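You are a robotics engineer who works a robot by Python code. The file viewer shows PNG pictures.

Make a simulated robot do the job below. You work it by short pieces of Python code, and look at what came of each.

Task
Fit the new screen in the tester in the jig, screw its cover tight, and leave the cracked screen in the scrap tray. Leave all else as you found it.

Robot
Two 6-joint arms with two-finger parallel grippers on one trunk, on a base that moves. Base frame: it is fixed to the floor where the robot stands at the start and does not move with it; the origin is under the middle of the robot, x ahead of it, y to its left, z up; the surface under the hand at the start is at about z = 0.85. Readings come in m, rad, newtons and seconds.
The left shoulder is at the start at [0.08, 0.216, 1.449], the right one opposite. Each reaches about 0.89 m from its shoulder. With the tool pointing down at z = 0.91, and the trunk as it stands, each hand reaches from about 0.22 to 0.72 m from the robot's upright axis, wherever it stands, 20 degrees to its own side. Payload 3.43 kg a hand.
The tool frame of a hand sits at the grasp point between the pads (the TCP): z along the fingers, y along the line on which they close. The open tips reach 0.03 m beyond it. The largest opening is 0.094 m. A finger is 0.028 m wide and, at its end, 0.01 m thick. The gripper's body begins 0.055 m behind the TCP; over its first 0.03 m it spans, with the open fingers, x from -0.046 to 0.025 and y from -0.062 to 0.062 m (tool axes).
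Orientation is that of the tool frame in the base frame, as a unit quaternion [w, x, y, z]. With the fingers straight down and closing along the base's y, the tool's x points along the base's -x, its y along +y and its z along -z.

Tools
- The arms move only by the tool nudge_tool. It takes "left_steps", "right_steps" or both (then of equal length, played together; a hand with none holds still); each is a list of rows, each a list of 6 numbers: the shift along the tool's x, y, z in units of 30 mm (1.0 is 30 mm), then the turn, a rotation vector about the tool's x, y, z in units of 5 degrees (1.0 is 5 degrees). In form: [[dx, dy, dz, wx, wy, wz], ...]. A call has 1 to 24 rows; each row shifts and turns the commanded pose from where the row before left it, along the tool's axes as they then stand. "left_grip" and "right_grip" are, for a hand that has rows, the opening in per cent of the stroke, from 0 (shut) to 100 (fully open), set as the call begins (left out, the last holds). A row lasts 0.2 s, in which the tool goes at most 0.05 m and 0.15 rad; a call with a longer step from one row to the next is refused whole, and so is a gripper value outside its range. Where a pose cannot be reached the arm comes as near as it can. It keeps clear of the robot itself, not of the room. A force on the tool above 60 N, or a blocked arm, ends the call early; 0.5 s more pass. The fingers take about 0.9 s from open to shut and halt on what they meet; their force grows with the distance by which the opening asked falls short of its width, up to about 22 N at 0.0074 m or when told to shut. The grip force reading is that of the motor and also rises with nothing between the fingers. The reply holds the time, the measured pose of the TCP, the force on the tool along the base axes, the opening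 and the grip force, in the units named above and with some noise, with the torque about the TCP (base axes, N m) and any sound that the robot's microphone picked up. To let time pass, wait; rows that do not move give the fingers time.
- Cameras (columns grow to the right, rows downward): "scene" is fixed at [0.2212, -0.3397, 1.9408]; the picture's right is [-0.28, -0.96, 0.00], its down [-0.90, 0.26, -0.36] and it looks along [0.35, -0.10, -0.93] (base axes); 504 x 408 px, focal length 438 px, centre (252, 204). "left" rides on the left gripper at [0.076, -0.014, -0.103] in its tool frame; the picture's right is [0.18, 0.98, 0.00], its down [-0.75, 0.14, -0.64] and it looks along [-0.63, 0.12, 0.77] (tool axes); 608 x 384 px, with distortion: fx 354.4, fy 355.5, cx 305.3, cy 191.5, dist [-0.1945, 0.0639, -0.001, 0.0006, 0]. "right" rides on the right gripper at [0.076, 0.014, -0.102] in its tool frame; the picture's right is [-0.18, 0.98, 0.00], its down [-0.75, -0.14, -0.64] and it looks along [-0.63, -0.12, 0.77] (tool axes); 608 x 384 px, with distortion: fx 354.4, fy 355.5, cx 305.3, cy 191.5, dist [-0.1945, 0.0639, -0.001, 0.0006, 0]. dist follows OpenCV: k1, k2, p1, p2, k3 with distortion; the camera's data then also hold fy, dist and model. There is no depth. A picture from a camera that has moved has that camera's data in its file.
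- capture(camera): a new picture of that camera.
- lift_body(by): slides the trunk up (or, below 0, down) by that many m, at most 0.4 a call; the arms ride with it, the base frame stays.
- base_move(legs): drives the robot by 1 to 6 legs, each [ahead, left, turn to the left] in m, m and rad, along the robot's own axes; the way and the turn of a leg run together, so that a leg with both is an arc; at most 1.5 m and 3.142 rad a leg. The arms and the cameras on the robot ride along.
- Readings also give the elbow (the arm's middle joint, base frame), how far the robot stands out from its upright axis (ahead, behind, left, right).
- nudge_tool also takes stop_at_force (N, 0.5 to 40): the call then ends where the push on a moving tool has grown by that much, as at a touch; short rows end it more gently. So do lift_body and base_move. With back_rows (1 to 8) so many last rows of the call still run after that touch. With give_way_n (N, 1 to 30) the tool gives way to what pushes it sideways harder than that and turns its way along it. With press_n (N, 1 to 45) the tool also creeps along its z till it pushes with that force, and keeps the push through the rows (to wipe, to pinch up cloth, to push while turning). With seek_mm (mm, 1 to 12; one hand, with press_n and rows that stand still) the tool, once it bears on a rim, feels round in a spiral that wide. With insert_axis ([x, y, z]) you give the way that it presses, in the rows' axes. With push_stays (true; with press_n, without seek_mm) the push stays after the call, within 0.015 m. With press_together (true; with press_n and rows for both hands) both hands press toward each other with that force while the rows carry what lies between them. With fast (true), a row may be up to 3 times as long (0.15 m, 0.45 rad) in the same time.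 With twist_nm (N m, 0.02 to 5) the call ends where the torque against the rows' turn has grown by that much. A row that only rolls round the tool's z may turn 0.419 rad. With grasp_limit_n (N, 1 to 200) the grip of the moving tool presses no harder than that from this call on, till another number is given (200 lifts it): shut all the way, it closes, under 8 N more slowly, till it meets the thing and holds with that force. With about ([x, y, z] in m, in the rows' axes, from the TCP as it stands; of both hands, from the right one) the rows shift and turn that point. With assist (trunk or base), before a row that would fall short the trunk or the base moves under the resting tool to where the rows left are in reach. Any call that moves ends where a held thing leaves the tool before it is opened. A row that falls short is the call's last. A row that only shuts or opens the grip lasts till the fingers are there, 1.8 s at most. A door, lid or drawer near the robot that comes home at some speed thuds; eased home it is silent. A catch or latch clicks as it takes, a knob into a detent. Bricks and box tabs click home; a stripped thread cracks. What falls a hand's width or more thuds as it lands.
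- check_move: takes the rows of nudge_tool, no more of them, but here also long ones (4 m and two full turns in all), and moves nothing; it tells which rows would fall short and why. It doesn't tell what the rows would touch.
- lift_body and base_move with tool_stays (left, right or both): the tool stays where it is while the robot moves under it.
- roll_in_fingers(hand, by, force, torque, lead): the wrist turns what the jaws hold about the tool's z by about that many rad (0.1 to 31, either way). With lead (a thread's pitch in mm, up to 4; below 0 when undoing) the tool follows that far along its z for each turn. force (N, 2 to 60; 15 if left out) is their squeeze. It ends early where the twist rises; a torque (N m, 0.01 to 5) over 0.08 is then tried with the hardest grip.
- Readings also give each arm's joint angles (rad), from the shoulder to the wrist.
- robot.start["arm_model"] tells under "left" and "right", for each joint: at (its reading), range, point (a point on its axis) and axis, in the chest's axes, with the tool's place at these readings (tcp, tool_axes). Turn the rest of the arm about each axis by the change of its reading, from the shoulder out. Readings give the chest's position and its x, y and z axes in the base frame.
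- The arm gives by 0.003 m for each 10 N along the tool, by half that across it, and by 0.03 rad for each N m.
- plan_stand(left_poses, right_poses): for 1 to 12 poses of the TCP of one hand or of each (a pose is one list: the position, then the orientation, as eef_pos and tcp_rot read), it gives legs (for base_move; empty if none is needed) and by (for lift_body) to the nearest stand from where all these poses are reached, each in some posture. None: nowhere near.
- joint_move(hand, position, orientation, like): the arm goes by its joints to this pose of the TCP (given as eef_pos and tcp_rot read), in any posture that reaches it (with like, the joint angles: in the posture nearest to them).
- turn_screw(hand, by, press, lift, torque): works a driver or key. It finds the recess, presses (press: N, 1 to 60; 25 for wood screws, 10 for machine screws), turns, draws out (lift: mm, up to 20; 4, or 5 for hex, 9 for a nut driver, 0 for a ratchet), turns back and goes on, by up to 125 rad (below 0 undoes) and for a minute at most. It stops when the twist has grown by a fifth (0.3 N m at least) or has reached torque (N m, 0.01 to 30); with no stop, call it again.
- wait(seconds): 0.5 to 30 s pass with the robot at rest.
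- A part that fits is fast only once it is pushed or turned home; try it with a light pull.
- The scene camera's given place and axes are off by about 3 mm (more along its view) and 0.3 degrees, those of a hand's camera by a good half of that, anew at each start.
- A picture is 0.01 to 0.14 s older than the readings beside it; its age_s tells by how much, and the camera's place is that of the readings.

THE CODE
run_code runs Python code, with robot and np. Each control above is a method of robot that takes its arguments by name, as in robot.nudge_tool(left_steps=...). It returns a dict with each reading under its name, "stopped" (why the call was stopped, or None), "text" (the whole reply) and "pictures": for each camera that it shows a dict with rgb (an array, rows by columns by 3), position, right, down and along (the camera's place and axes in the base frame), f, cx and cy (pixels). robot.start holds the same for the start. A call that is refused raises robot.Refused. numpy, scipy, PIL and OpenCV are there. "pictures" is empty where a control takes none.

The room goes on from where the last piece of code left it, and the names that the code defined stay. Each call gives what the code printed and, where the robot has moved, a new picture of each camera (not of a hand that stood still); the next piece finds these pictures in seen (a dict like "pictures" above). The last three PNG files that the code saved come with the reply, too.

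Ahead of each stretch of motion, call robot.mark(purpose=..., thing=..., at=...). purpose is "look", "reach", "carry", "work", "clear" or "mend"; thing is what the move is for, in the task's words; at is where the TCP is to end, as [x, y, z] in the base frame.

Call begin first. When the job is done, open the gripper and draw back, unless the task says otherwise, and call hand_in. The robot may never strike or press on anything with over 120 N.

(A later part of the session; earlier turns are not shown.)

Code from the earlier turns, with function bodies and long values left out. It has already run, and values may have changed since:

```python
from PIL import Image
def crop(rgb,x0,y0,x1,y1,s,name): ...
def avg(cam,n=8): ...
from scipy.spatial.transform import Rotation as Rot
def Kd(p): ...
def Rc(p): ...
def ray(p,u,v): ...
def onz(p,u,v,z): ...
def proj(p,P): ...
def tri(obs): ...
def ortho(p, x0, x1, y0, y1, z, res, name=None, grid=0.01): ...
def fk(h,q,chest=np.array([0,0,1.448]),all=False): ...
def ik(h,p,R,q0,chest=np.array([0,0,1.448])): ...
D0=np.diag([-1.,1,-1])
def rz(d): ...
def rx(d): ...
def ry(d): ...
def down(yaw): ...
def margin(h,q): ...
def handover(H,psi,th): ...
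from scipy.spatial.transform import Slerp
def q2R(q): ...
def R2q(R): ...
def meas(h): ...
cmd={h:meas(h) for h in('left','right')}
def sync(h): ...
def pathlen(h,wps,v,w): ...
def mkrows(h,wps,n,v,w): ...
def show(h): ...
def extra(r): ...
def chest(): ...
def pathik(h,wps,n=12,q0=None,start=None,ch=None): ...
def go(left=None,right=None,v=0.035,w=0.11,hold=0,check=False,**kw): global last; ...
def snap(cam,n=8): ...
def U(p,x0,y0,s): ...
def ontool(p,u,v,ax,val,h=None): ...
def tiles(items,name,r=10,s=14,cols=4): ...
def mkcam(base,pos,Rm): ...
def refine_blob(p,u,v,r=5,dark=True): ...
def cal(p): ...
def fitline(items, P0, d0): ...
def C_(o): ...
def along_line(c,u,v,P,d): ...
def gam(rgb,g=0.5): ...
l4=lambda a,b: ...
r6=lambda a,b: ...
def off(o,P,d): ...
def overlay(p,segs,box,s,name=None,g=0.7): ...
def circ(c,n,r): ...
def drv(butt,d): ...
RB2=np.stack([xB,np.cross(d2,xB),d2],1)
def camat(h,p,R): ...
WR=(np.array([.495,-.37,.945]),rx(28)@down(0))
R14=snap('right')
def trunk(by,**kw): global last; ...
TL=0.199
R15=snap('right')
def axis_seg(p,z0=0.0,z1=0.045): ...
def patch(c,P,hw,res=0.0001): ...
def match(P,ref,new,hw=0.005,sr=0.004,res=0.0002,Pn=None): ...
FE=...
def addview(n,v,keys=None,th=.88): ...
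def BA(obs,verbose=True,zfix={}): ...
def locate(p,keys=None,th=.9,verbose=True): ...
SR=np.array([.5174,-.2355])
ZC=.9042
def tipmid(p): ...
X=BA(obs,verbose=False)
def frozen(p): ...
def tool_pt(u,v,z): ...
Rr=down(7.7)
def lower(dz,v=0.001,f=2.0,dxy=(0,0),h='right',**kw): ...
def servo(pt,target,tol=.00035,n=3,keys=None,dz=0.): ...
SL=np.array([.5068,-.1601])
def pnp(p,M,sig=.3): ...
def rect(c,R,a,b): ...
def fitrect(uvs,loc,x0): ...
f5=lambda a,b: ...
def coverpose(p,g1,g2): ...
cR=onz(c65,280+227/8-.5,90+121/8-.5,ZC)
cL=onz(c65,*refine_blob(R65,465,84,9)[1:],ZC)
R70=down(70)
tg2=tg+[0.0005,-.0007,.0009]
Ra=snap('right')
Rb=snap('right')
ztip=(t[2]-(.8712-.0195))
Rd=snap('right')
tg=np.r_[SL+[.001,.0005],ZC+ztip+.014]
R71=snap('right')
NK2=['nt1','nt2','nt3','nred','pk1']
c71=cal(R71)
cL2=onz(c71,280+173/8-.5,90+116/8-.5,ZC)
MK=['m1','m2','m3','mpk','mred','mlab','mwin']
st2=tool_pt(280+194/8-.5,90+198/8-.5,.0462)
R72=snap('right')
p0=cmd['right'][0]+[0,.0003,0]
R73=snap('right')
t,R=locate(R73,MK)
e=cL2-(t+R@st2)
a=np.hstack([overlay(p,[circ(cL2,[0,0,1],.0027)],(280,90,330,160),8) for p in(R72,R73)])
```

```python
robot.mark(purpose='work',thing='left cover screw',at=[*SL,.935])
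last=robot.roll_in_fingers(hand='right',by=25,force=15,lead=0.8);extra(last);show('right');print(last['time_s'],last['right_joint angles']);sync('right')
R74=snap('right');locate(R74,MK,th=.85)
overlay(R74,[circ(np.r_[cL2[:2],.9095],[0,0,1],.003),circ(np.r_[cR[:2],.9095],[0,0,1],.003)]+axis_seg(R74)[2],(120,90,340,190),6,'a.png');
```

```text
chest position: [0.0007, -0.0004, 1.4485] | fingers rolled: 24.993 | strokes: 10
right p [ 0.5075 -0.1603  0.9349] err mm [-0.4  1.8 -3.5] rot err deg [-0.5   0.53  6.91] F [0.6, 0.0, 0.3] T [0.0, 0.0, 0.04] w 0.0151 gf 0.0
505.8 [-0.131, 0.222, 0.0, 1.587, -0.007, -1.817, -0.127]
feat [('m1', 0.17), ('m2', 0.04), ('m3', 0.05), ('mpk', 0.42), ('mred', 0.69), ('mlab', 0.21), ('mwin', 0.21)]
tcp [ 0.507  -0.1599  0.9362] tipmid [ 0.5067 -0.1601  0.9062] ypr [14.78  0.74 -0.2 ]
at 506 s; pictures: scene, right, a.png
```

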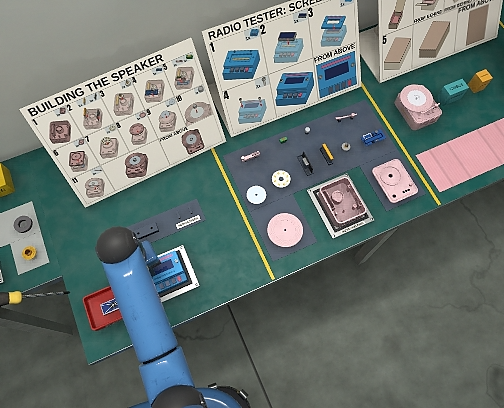

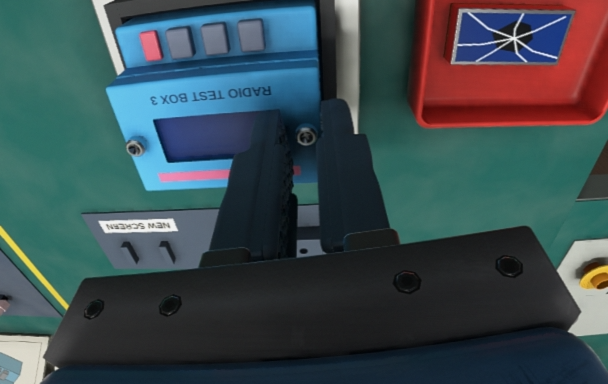

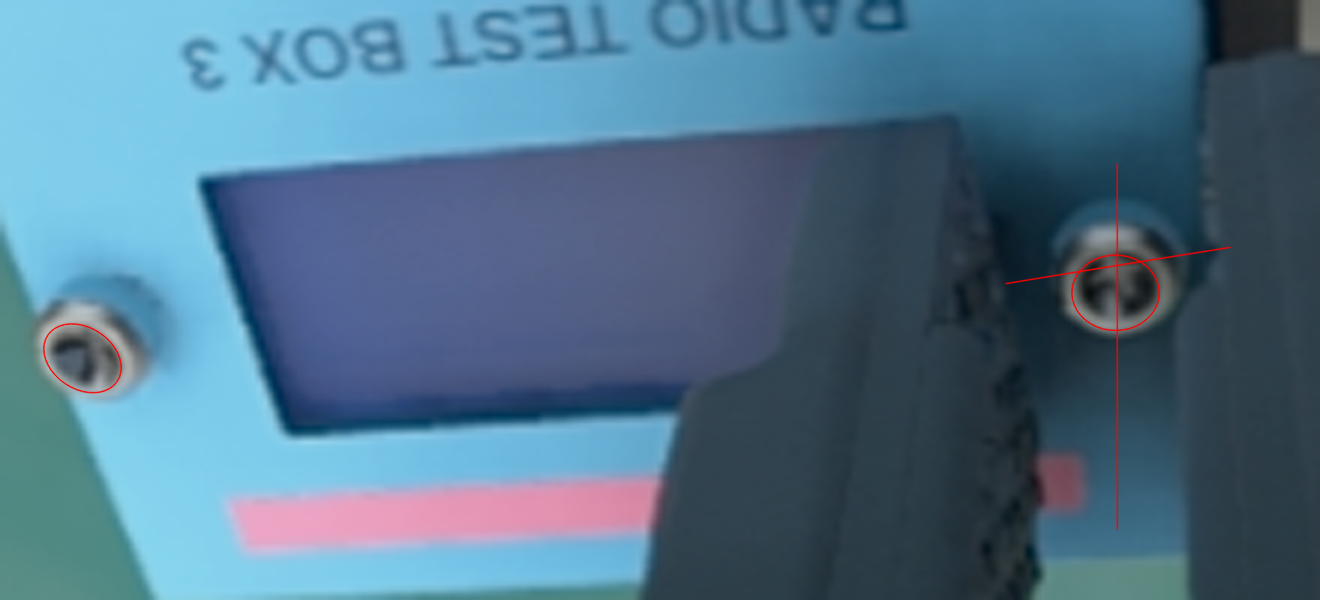

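```python
robot.mark(purpose='clear',thing='left cover screw',at=WR[0].tolist())
go(right=[(cmd['right'][0]+[0,0,.02],down(12)),([.50,-.28,.958],rx(15)@down(5)),WR],v=0.02)
tgt=np.array([.5175,-.2335,1.119])
robot.mark(purpose='carry',thing='screwdriver to the right cover screw',at=tgt.tolist())
trunk(0.045)
sync('left')
wl=[([.55,.03,1.11],rx(-35)@D0),([.54,-.12,1.13],rx(-8)@D0),(tgt+[0,0.008,.012],D0),(tgt,D0)]
go(left=wl,v=0.025,w=.09)
L20=snap('left');R75=snap('right')
segs=[circ(np.r_[P,.9093],[0,0,1],.0038) for P in(SL,SR)]+[np.linspace(np.r_[SR,.909],np.r_[SR,.96],5)]
overlay(L20,segs,(270,0,360,70),10,'a.png');overlay(R75,segs,(400,0,580,110),7,'b.png');
```

```text
right p [ 0.4943 -0.3696  0.9455] err mm [-0.7  0.4  0.5] rot err deg [-0.12  0.03 -0.11] F [0.0, 0.5, -0.3] T [-0.01, -0.01, -0.03] w 0.0151 gf 0.1
right joints allow a turn about the tool's z of: [3.316, -2.443] | chest position: [0.0008, -0.0006, 1.4485]
chest position: [0.0009, 0.0001, 1.4943]
left p [0.5097 0.1694 1.0979] err mm [-0.3 -0.6 -0.2] rot err deg [0.41 0.25 0.26] F [-0.4, 0.4, -1.8] T [0.05, 0.0, -0.02] w 0.0288 gf 22.1
right p [ 0.4941 -0.3707  0.991 ] err mm [-0.9 -0.7  0.2] rot err deg [-0.23  0.03 -0.11] F [-0.1, 0.2, 0.5] T [-0.02, -0.02, -0.02] w 0.0151 gf 0.1
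left p [ 0.5167 -0.2342  1.1186] err mm [-0.8 -0.7 -0.4] rot err deg [-0.11  0.    0.11] F [-0.3, -0.6, -0.8] T [0.0, 0.0, 0.0] w 0.0288 gf 21.7
left joints allow a turn about the tool's z of: [3.665, -2.094] | chest position: [0.0007, 0.0002, 1.4943]
at 514 s; pictures: scene, right, left, a.png, b.png
```

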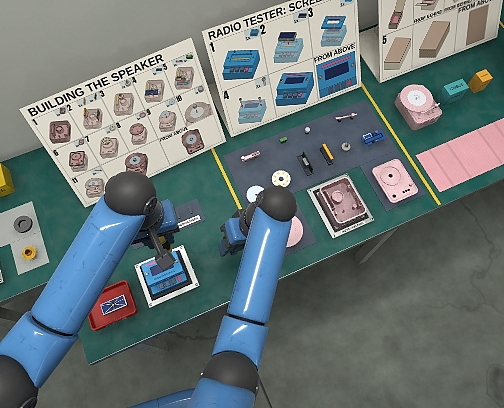

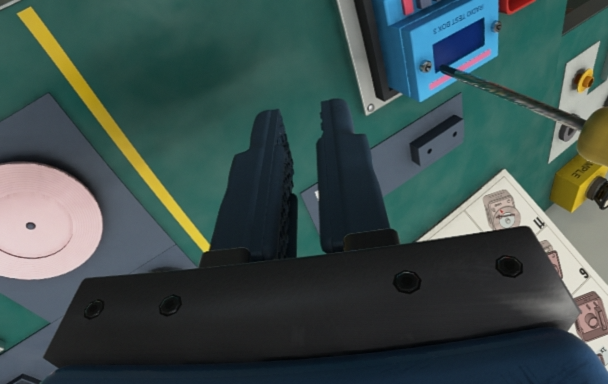

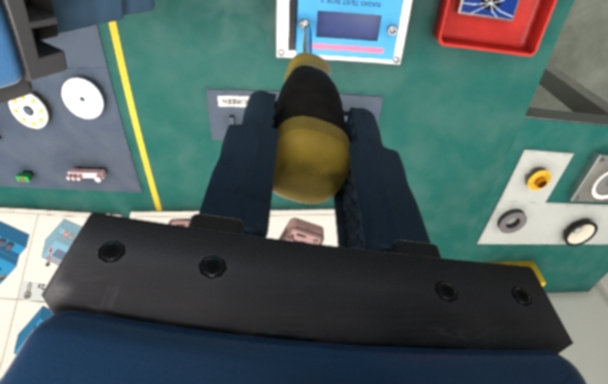

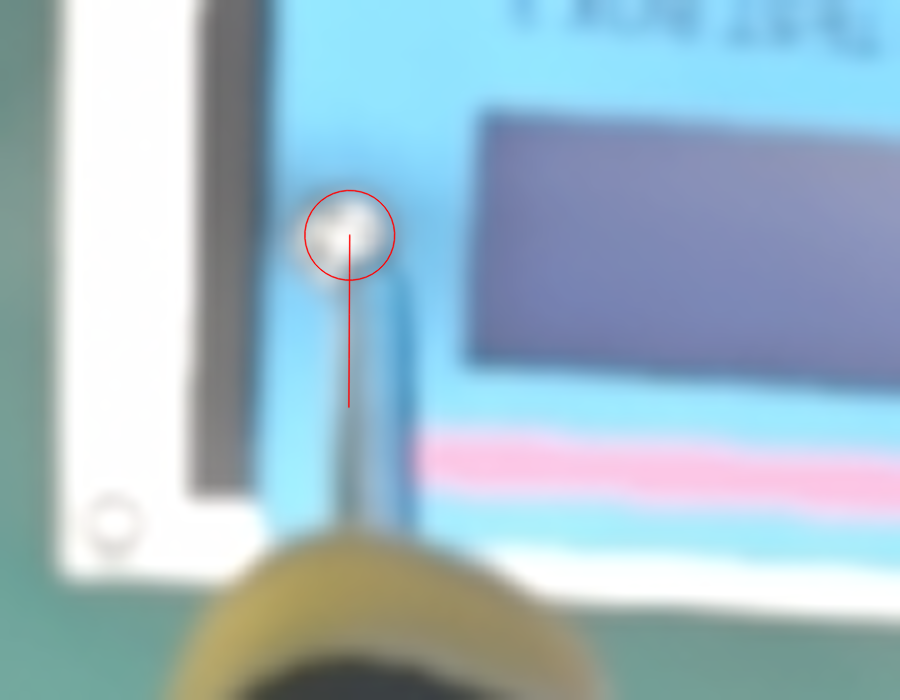

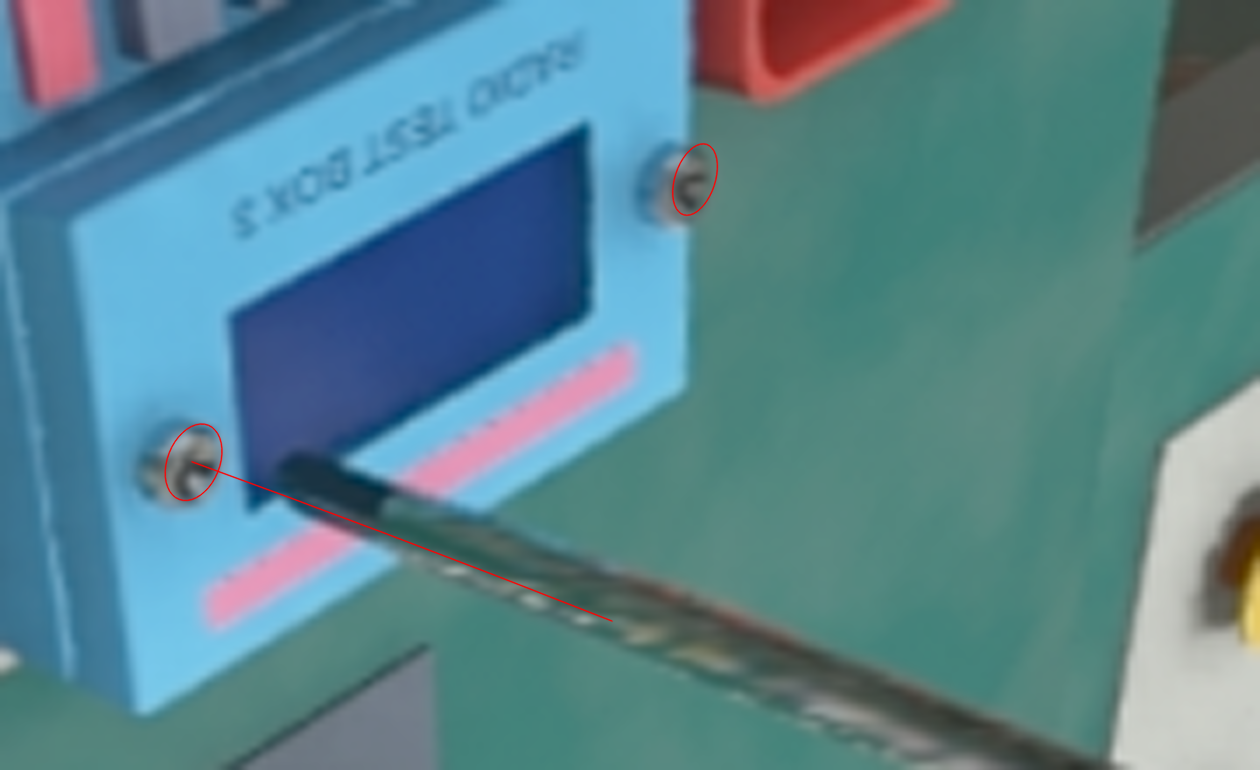

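```python
l20=U(L20,270,0,10);r75=U(R75,400,0,7)
tp=tri([C_(l20(373,262)),C_(r75(276,467))]);sp=tri([C_(l20(345,237)),C_(r75(196,470))]);print(tp,sp);e=sp[0]-tp[0];print(e)
tgt=cmd['left'][0]+[e[0]*.9,e[1]*.9,e[2]+.0055]
robot.mark(purpose='work',thing='right cover screw',at=tgt.tolist())
go(left=[(tgt,D0)],v=.003)
L21=snap('left');R76=snap('right')
overlay(L21,segs,(270,0,360,70),8,'a.png');overlay(R76,segs,(400,0,580,110),6,'b.png');
```

```text
(array([ 0.5165, -0.2335,  0.9184]), [array([ 0.2, -0.5]), array([-0.1,  0.8])]) (array([ 0.5176, -0.236 ,  0.9102]), [array([-0.2,  0.2]), array([ 0. , -0.3])])
[ 0.0011 -0.0025 -0.0082]
left p [ 0.5187 -0.2354  1.1165] err mm [0.2 0.4 0.2] rot err deg [-0.11  0.    0.11] F [-0.4, 0.0, -1.5] T [0.0, 0.01, 0.02] w 0.0288 gf 21.8
left joints allow a turn about the tool's z of: [3.665, -2.094] | chest position: [0.0004, -0.0001, 1.4943]
at 515 s; pictures: scene, a.png, b.png
```

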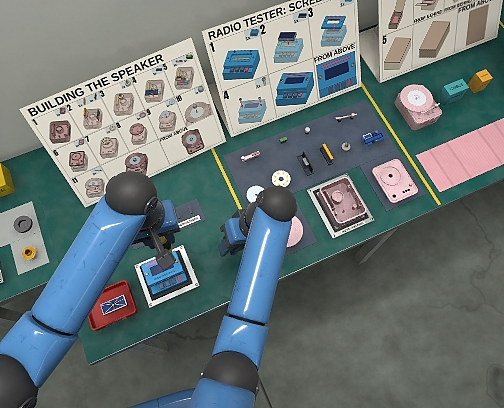

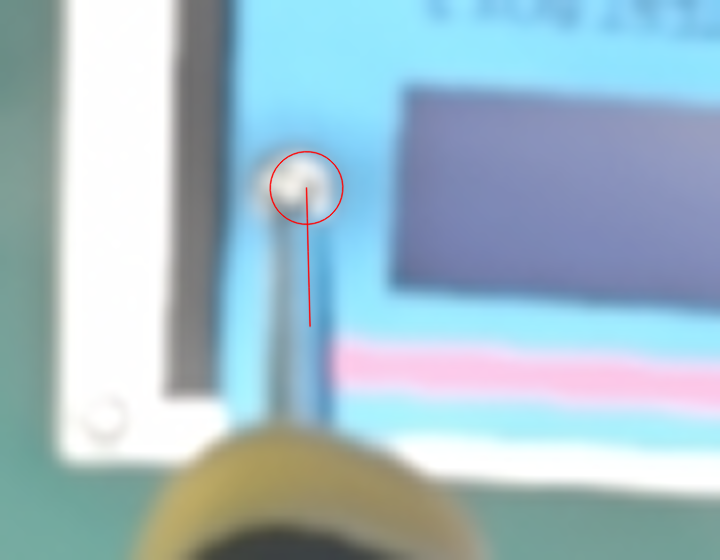

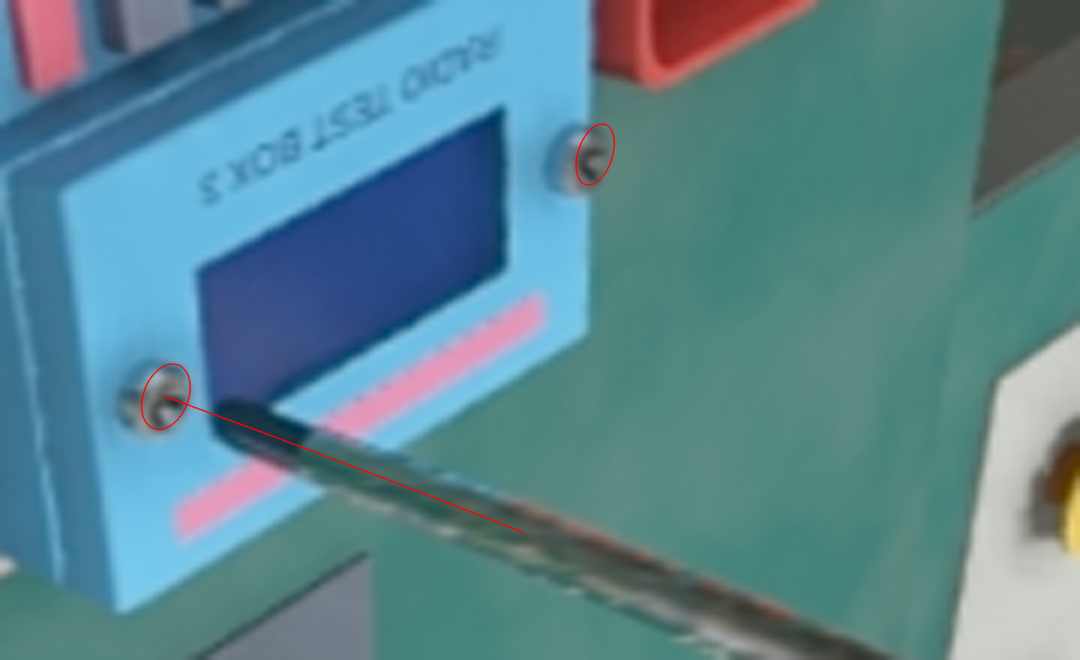

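```python
overR2=cmd['left']
last=robot.turn_screw(hand='left',by=25,press=12,lift=4);extra(last);show('left');sync('left');print(last['time_s'],last['left_joint angles'])
L22=snap('left');R77=snap('right')
overlay(L22,segs,(250,0,370,200),4,'a.png');overlay(R77,[],(400,0,580,110),7,'b.png');
```

```text
chest position: [0.0008, -0.0002, 1.4941] | turned: 7.278 | stopped: the twist has grown
left p [ 0.5185 -0.2364  1.1054] err mm [  0.   -0.6 -10.9] rot err deg [  -0.73    0.15 -135.33] F [-0.2, -0.2, 1.5] T [0.05, 0.13, 0.02] w 0.0288 gf 21.8
560.7 [-0.798, 0.916, 0.0, 0.799, 0.01, -1.723, -1.564]
at 561 s; pictures: scene, left, a.png, b.png
```

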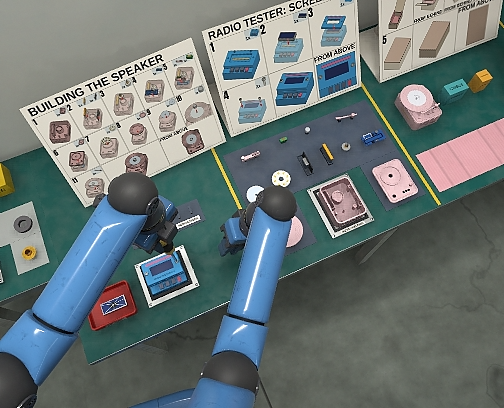

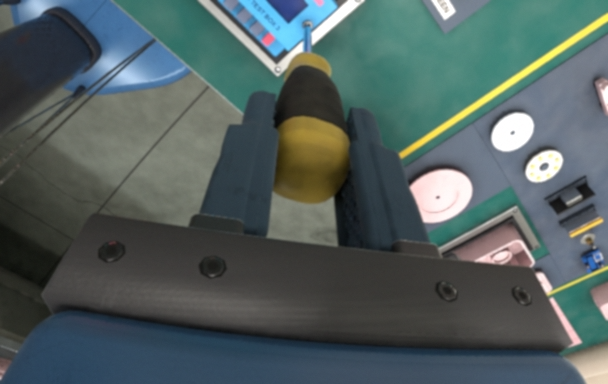

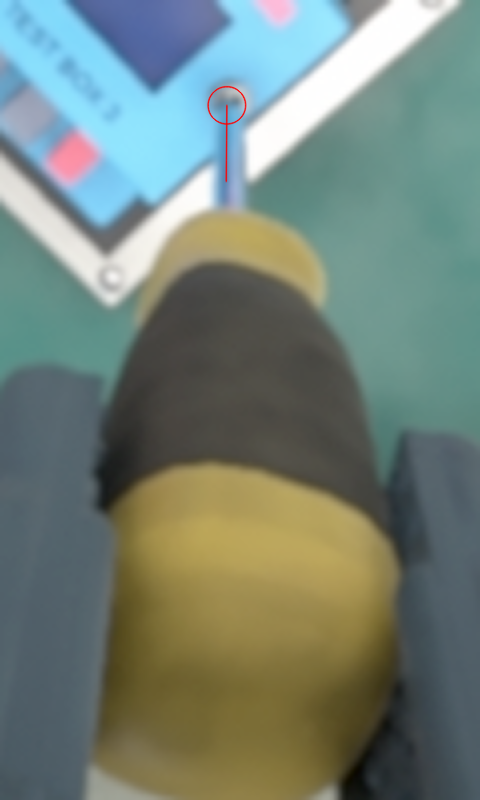

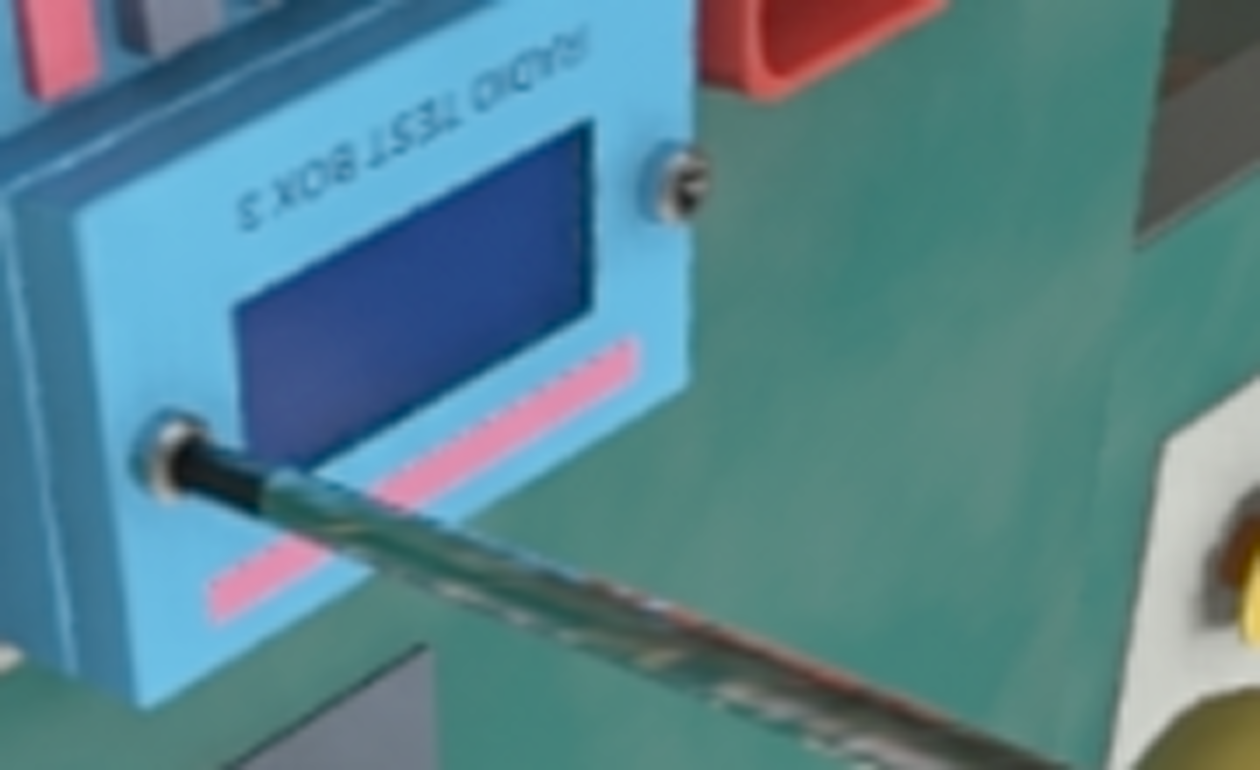

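```python
def nip(tw=0.33,step=1.0,n=24,press=14):
    global last
    p0,Ra=meas('left')
    last=robot.nudge_tool(left_steps=[[0.]*6]*4+[[0,0,0,0,0,step/5]]*(n-4),press_n=press,twist_nm=tw);extra(last);show('left')
    p1,Rb=meas('left');print('turned deg',np.degrees(Rot.from_matrix(Ra.T@Rb).as_rotvec()));sync('left')
nip(step=1.5)
L23=snap('left');R78=snap('right')
a=np.hstack([overlay(p,[],(250,0,370,210),4) for p in(L22,L23)]);Image.fromarray(a).save('a.png');overlay(R78,[],(400,0,580,110),6,'b.png');
```

```text
left joints allow a turn about the tool's z of: [1.222, -4.538] | chest position: [0.0008, -0.0003, 1.4941] | stopped in row 10 (left hand): the torque grew by the amount asked; the commanded pose is now the measured one
left p [ 0.5191 -0.236   1.1063] err mm [0.6 0.4 0.9] rot err deg [-0.07  0.1  -5.04] F [-0.9, 0.8, 0.9] T [0.05, 0.11, 0.02] w 0.0288 gf 22.6
turned deg [ 0.0652 -0.0921  5.0431]
at 563 s; pictures: scene, left, a.png, b.png
```

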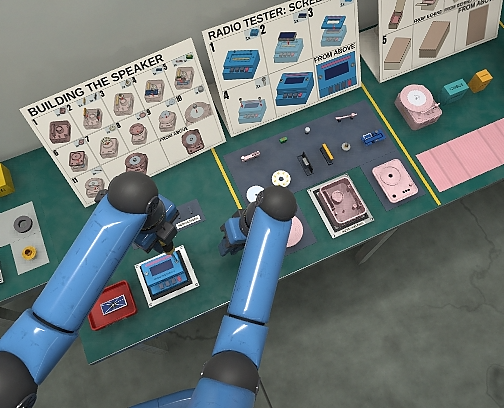

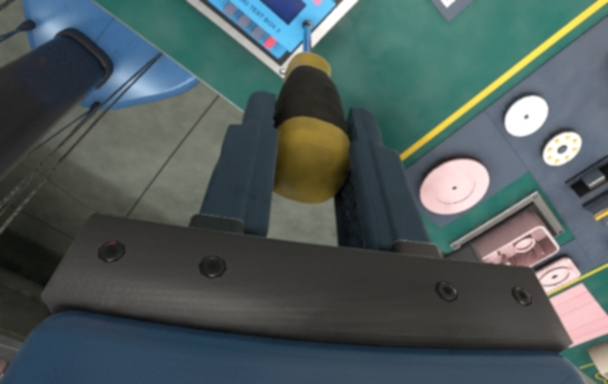

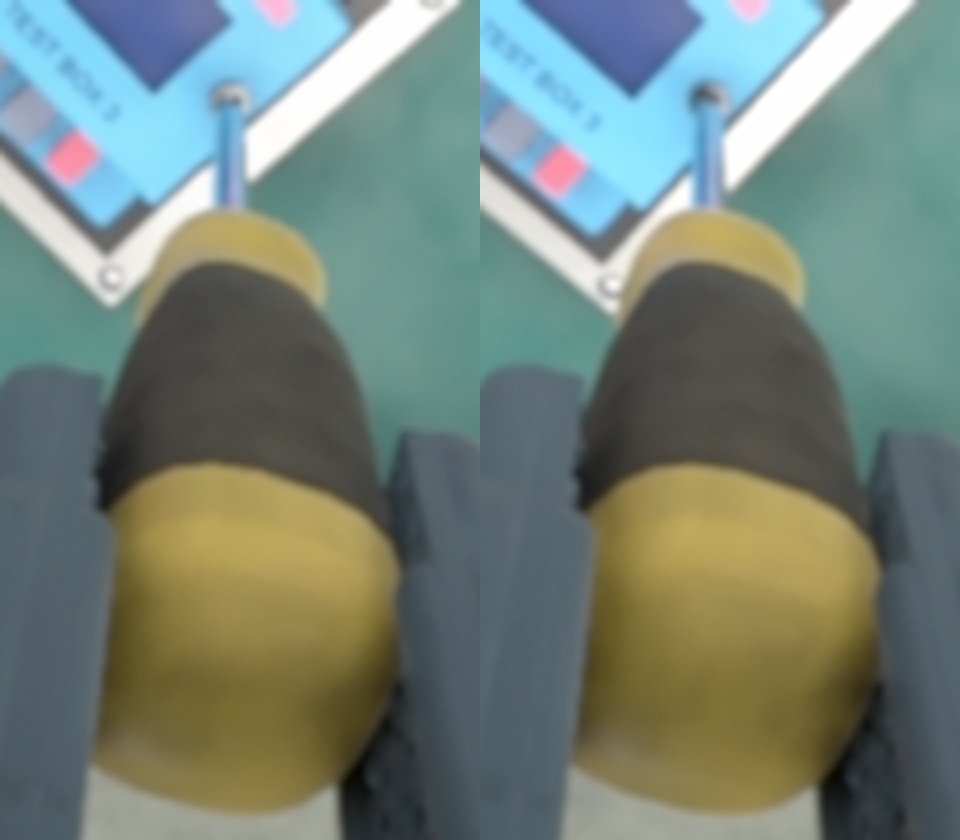

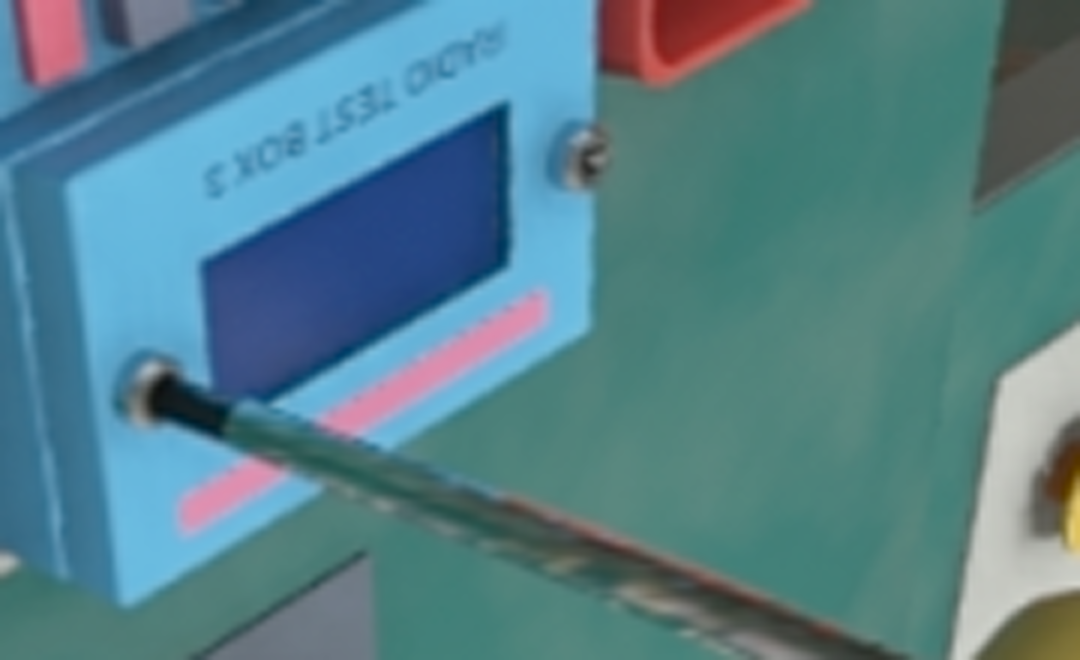

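```python
tgt=overR2[0]+[-.0104,.0748,0];p0,Rl=cmd['left']
robot.mark(purpose='carry',thing='screwdriver to the left cover screw',at=tgt.tolist())
go(left=[(p0+[0,0,.018],Rl)],v=.006)
go(left=[(tgt+[0,0,.008],D0),(tgt,D0)],v=.012,w=.125)
L24=snap('left');R79=snap('right')
segs=[circ(np.r_[P,.909],[0,0,1],.0038) for P in(SL,)]+[np.linspace(np.r_[SL,.909],np.r_[SL,.96],5)]
overlay(L24,segs,(270,0,360,70),10,'a.png');overlay(R79,segs,(400,0,580,110),7,'b.png');
```

```text
left p [ 0.5171 -0.2352  1.1236] err mm [-2.   0.8 -0.7] rot err deg [-0.28 -0.22  0.  ] F [0.2, 0.2, -1.6] T [-0.01, 0.0, 0.0] w 0.0288 gf 22.2
left joints allow a turn about the tool's z of: [1.222, -4.538] | chest position: [-0.0001, 0.0004, 1.4922]
left p [ 0.5093 -0.1619  1.115 ] err mm [ 1.2 -0.9 -1.3] rot err deg [-0.11  0.   -0.11] F [0.1, 0.8, -0.3] T [-0.02, -0.04, 0.02] w 0.0288 gf 21.7
left joints allow a turn about the tool's z of: [3.665, -2.269] | chest position: [0.0002, 0.0003, 1.4922]
at 569 s; pictures: scene, left, a.png, b.png
```

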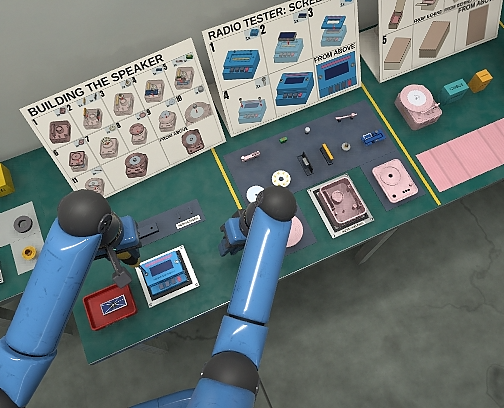

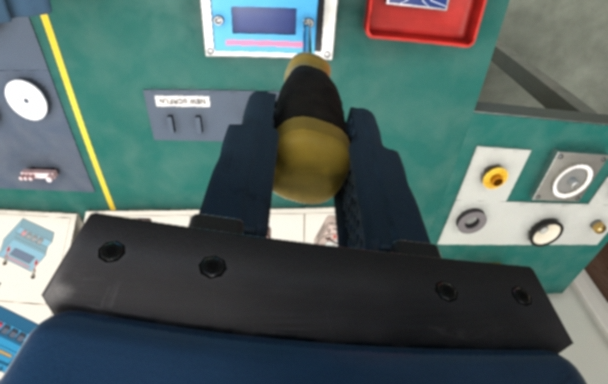

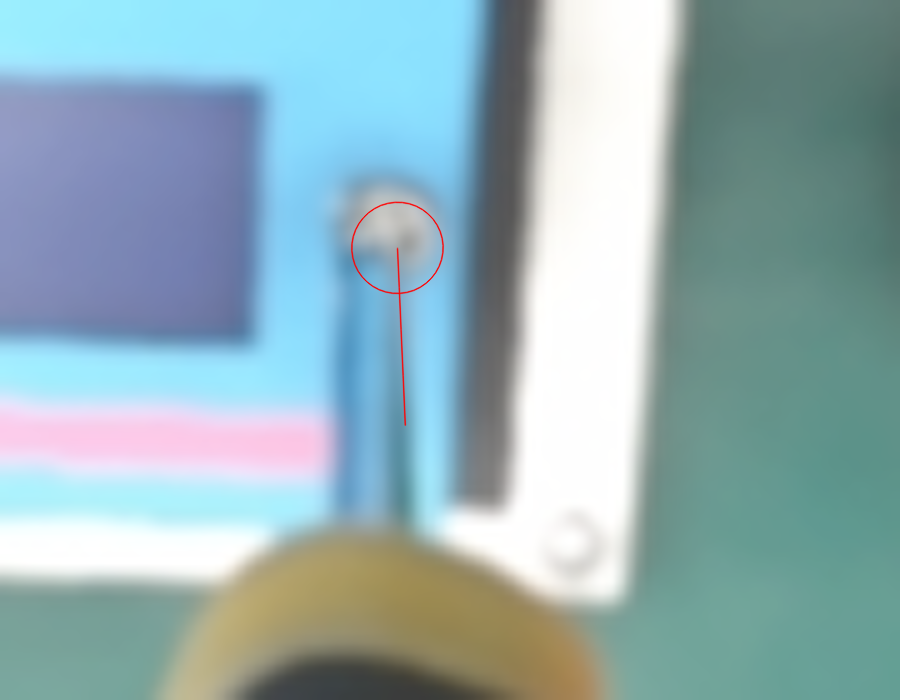

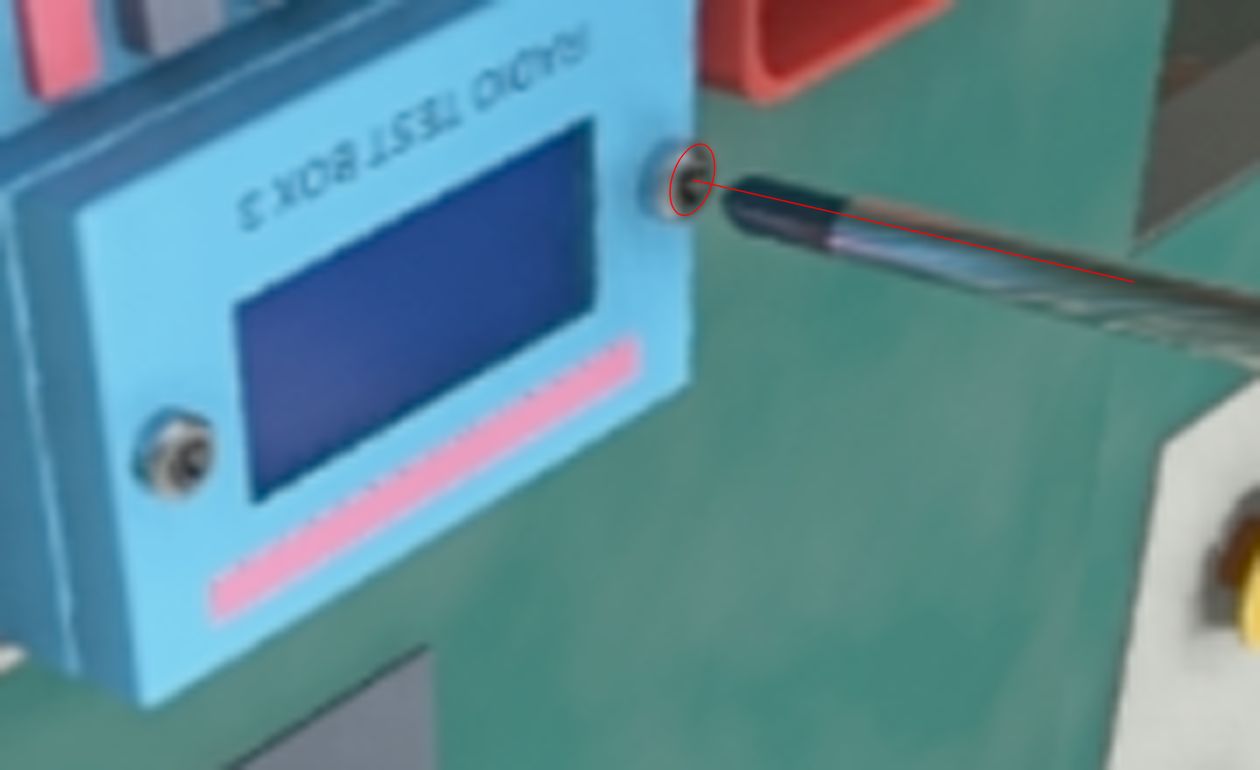

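```python
l24=U(L24,270,0,10);r79=U(R79,400,0,7)
tp=tri([C_(l24(371,258)),C_(r79(722,199))]);sp=tri([C_(l24(390,228)),C_(r79(693,184))]);print(tp,sp);e=sp[0]-tp[0];print(e)
tgt=cmd['left'][0]+[e[0]*.8,e[1]*.8,0]
robot.mark(purpose='work',thing='left cover screw',at=tgt.tolist())
go(left=[(tgt,D0)],v=.003)
last=robot.turn_screw(hand='left',by=25,press=12,lift=4);extra(last);show('left');sync('left');print(last['time_s'],last['left_joint angles'])
L25=snap('left');R80=snap('right')
overlay(L25,[],(250,0,370,210),4,'a.png');overlay(R80,[],(400,0,580,110),7,'b.png');
```

```text
(array([ 0.507 , -0.1624,  0.9146]), [array([-0.1,  0.4]), array([ 0. , -0.4])]) (array([ 0.506 , -0.1612,  0.9098]), [array([-0.4,  1. ]), array([ 0. , -1.2])])
[-0.001   0.0012 -0.0048]
left p [ 0.5061 -0.1608  1.1153] err mm [-1.1 -0.8 -1. ] rot err deg [-0.11  0.   -0.11] F [-0.3, 0.2, -1.5] T [-0.02, -0.01, 0.03] w 0.0288 gf 22.1
left joints allow a turn about the tool's z of: [3.665, -2.269] | chest position: [0.0002, 0.0003, 1.4922]
chest position: [0.0002, -0.0006, 1.4925] | turned: 6.44 | stopped: the twist has grown
left p [ 0.5078 -0.1596  1.1063] err mm [  0.6   0.4 -10. ] rot err deg [ -0.34  -0.34 -12.97] F [0.0, 0.8, 1.5] T [0.05, 0.11, -0.01] w 0.0288 gf 21.9
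613.2 [-0.721, 0.679, 0.0, 1.25, 0.0, -1.922, 0.496]
at 613 s; pictures: scene, left, a.png, b.png
```

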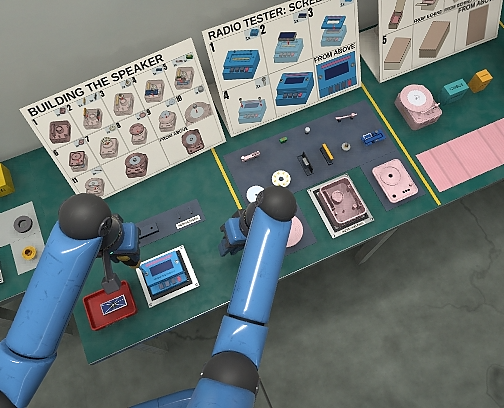

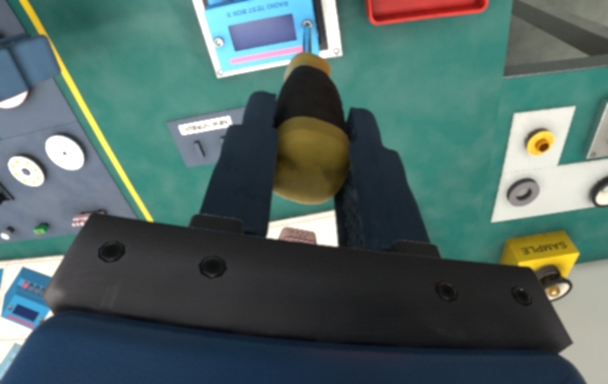

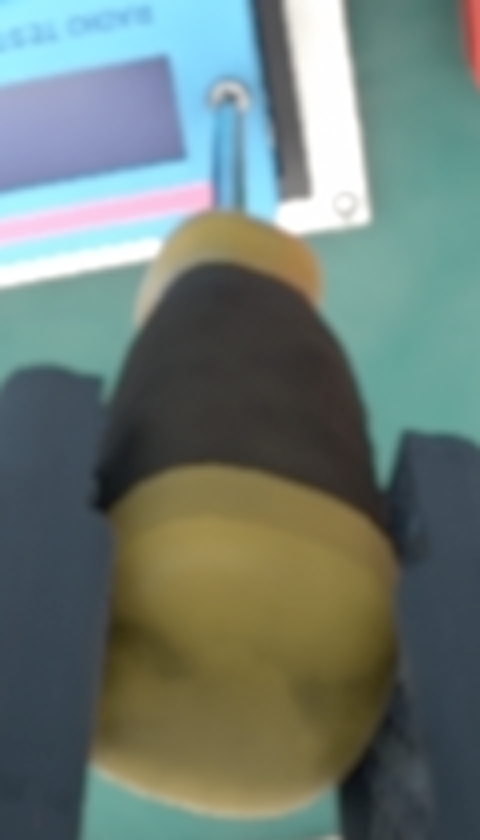

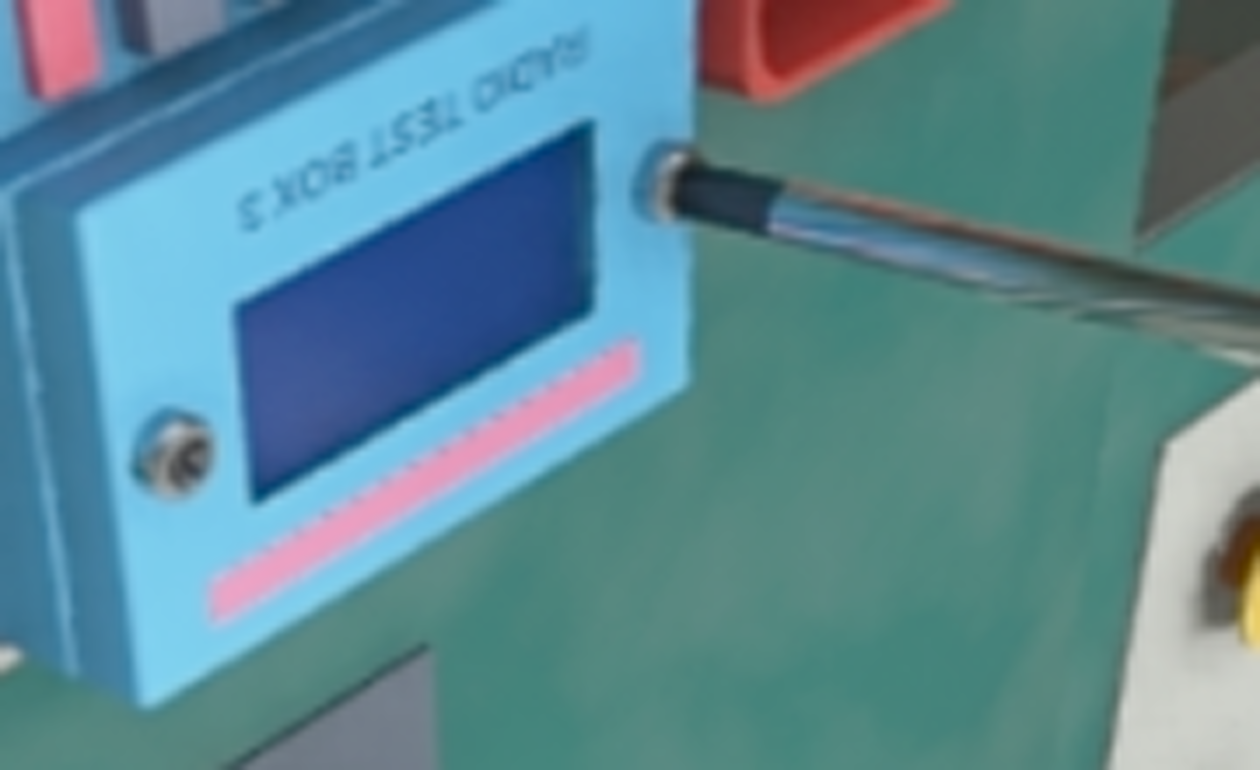

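```python
nip(step=1.5)
if last['stopped'] and 'torque grew' in last['stopped']:
    pBh=np.array([.5497,-.0058,1.0523]);dz=last['chest position'][2]-1.448
    robot.mark(purpose='carry',thing='screwdriver',at=pBh.tolist())
    p0,Rl=cmd['left'];p1=p0+[0,0,.016]
    go(left=[(p1,Rl)],v=.006)
    tip0=p1+Rl[:,2]*TL;tip1=pBh+[0,0,dz]+RB2[:,2]*TL;sl=Slerp([0,1],Rot.from_matrix([Rl,RB2]));wp=[]
    for s in np.linspace(0,1,6)[1:]:
        R=sl(s).as_matrix();wp.append((tip0+(tip1-tip0)*s-R[:,2]*TL,R))
    go(left=wp,v=.025,w=.09)
    R81=snap('right')
    trunk(-dz)
    R82=snap('right');L26=snap('left')
    a=np.vstack([np.hstack([overlay(p,[],(390,0,520,110),6) for p in(R15,R81)]),np.hstack([overlay(p,[],(435,10,565,130),6) for p in(R14,R82)])]);Image.fromarray(a).save('a.png')
```

```text
left joints allow a turn about the tool's z of: [3.316, -2.618] | chest position: [0.0004, -0.0006, 1.4925] | stopped in row 11 (left hand): the torque grew by the amount asked; the commanded pose is now the measured one
left p [ 0.5081 -0.1599  1.1063] err mm [ 0.3 -0.3  0. ] rot err deg [-0.1  -0.01 -6.37] F [0.0, 0.9, 1.7] T [0.06, 0.09, 0.03] w 0.0288 gf 22.5
turned deg [0.1355 0.0032 6.3672]
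left p [ 0.5075 -0.1599  1.1213] err mm [-0.6  0.  -1. ] rot err deg [ 0.06 -0.36 -0.11] F [-0.1, 0.2, -0.9] T [0.02, -0.05, 0.0] w 0.0288 gf 22.0
left joints allow a turn about the tool's z of: [3.316, -2.618] | chest position: [-0.0003, -0.0002, 1.4928]
left p [ 0.5499 -0.0049  1.0967] err mm [ 0.2  0.9 -0.1] rot err deg [ 0.18 -0.57 -0.09] F [0.1, -0.9, -1.0] T [0.08, -0.01, 0.01] w 0.0288 gf 22.0
left joints allow a turn about the tool's z of: [3.142, -2.618] | chest position: [-0.0002, -0.0003, 1.4927]
chest position: [0.0007, -0.0007, 1.4496]
left p [ 0.5486 -0.0054  1.0533] err mm [-1.1  0.4 -0.4] rot err deg [-0.08 -0.46 -0.14] F [0.4, 0.3, -0.3] T [0.05, 0.01, -0.01] w 0.0288 gf 21.6
right p [ 0.4945 -0.3707  0.948 ] err mm [-0.5 -0.7  0.3] rot err deg [-0.23 -0.08 -0.14] F [0.1, 0.2, 0.0] T [-0.01, 0.01, -0.02] w 0.0151 gf 0.0
at 621 s; pictures: scene, right, left, a.png
```

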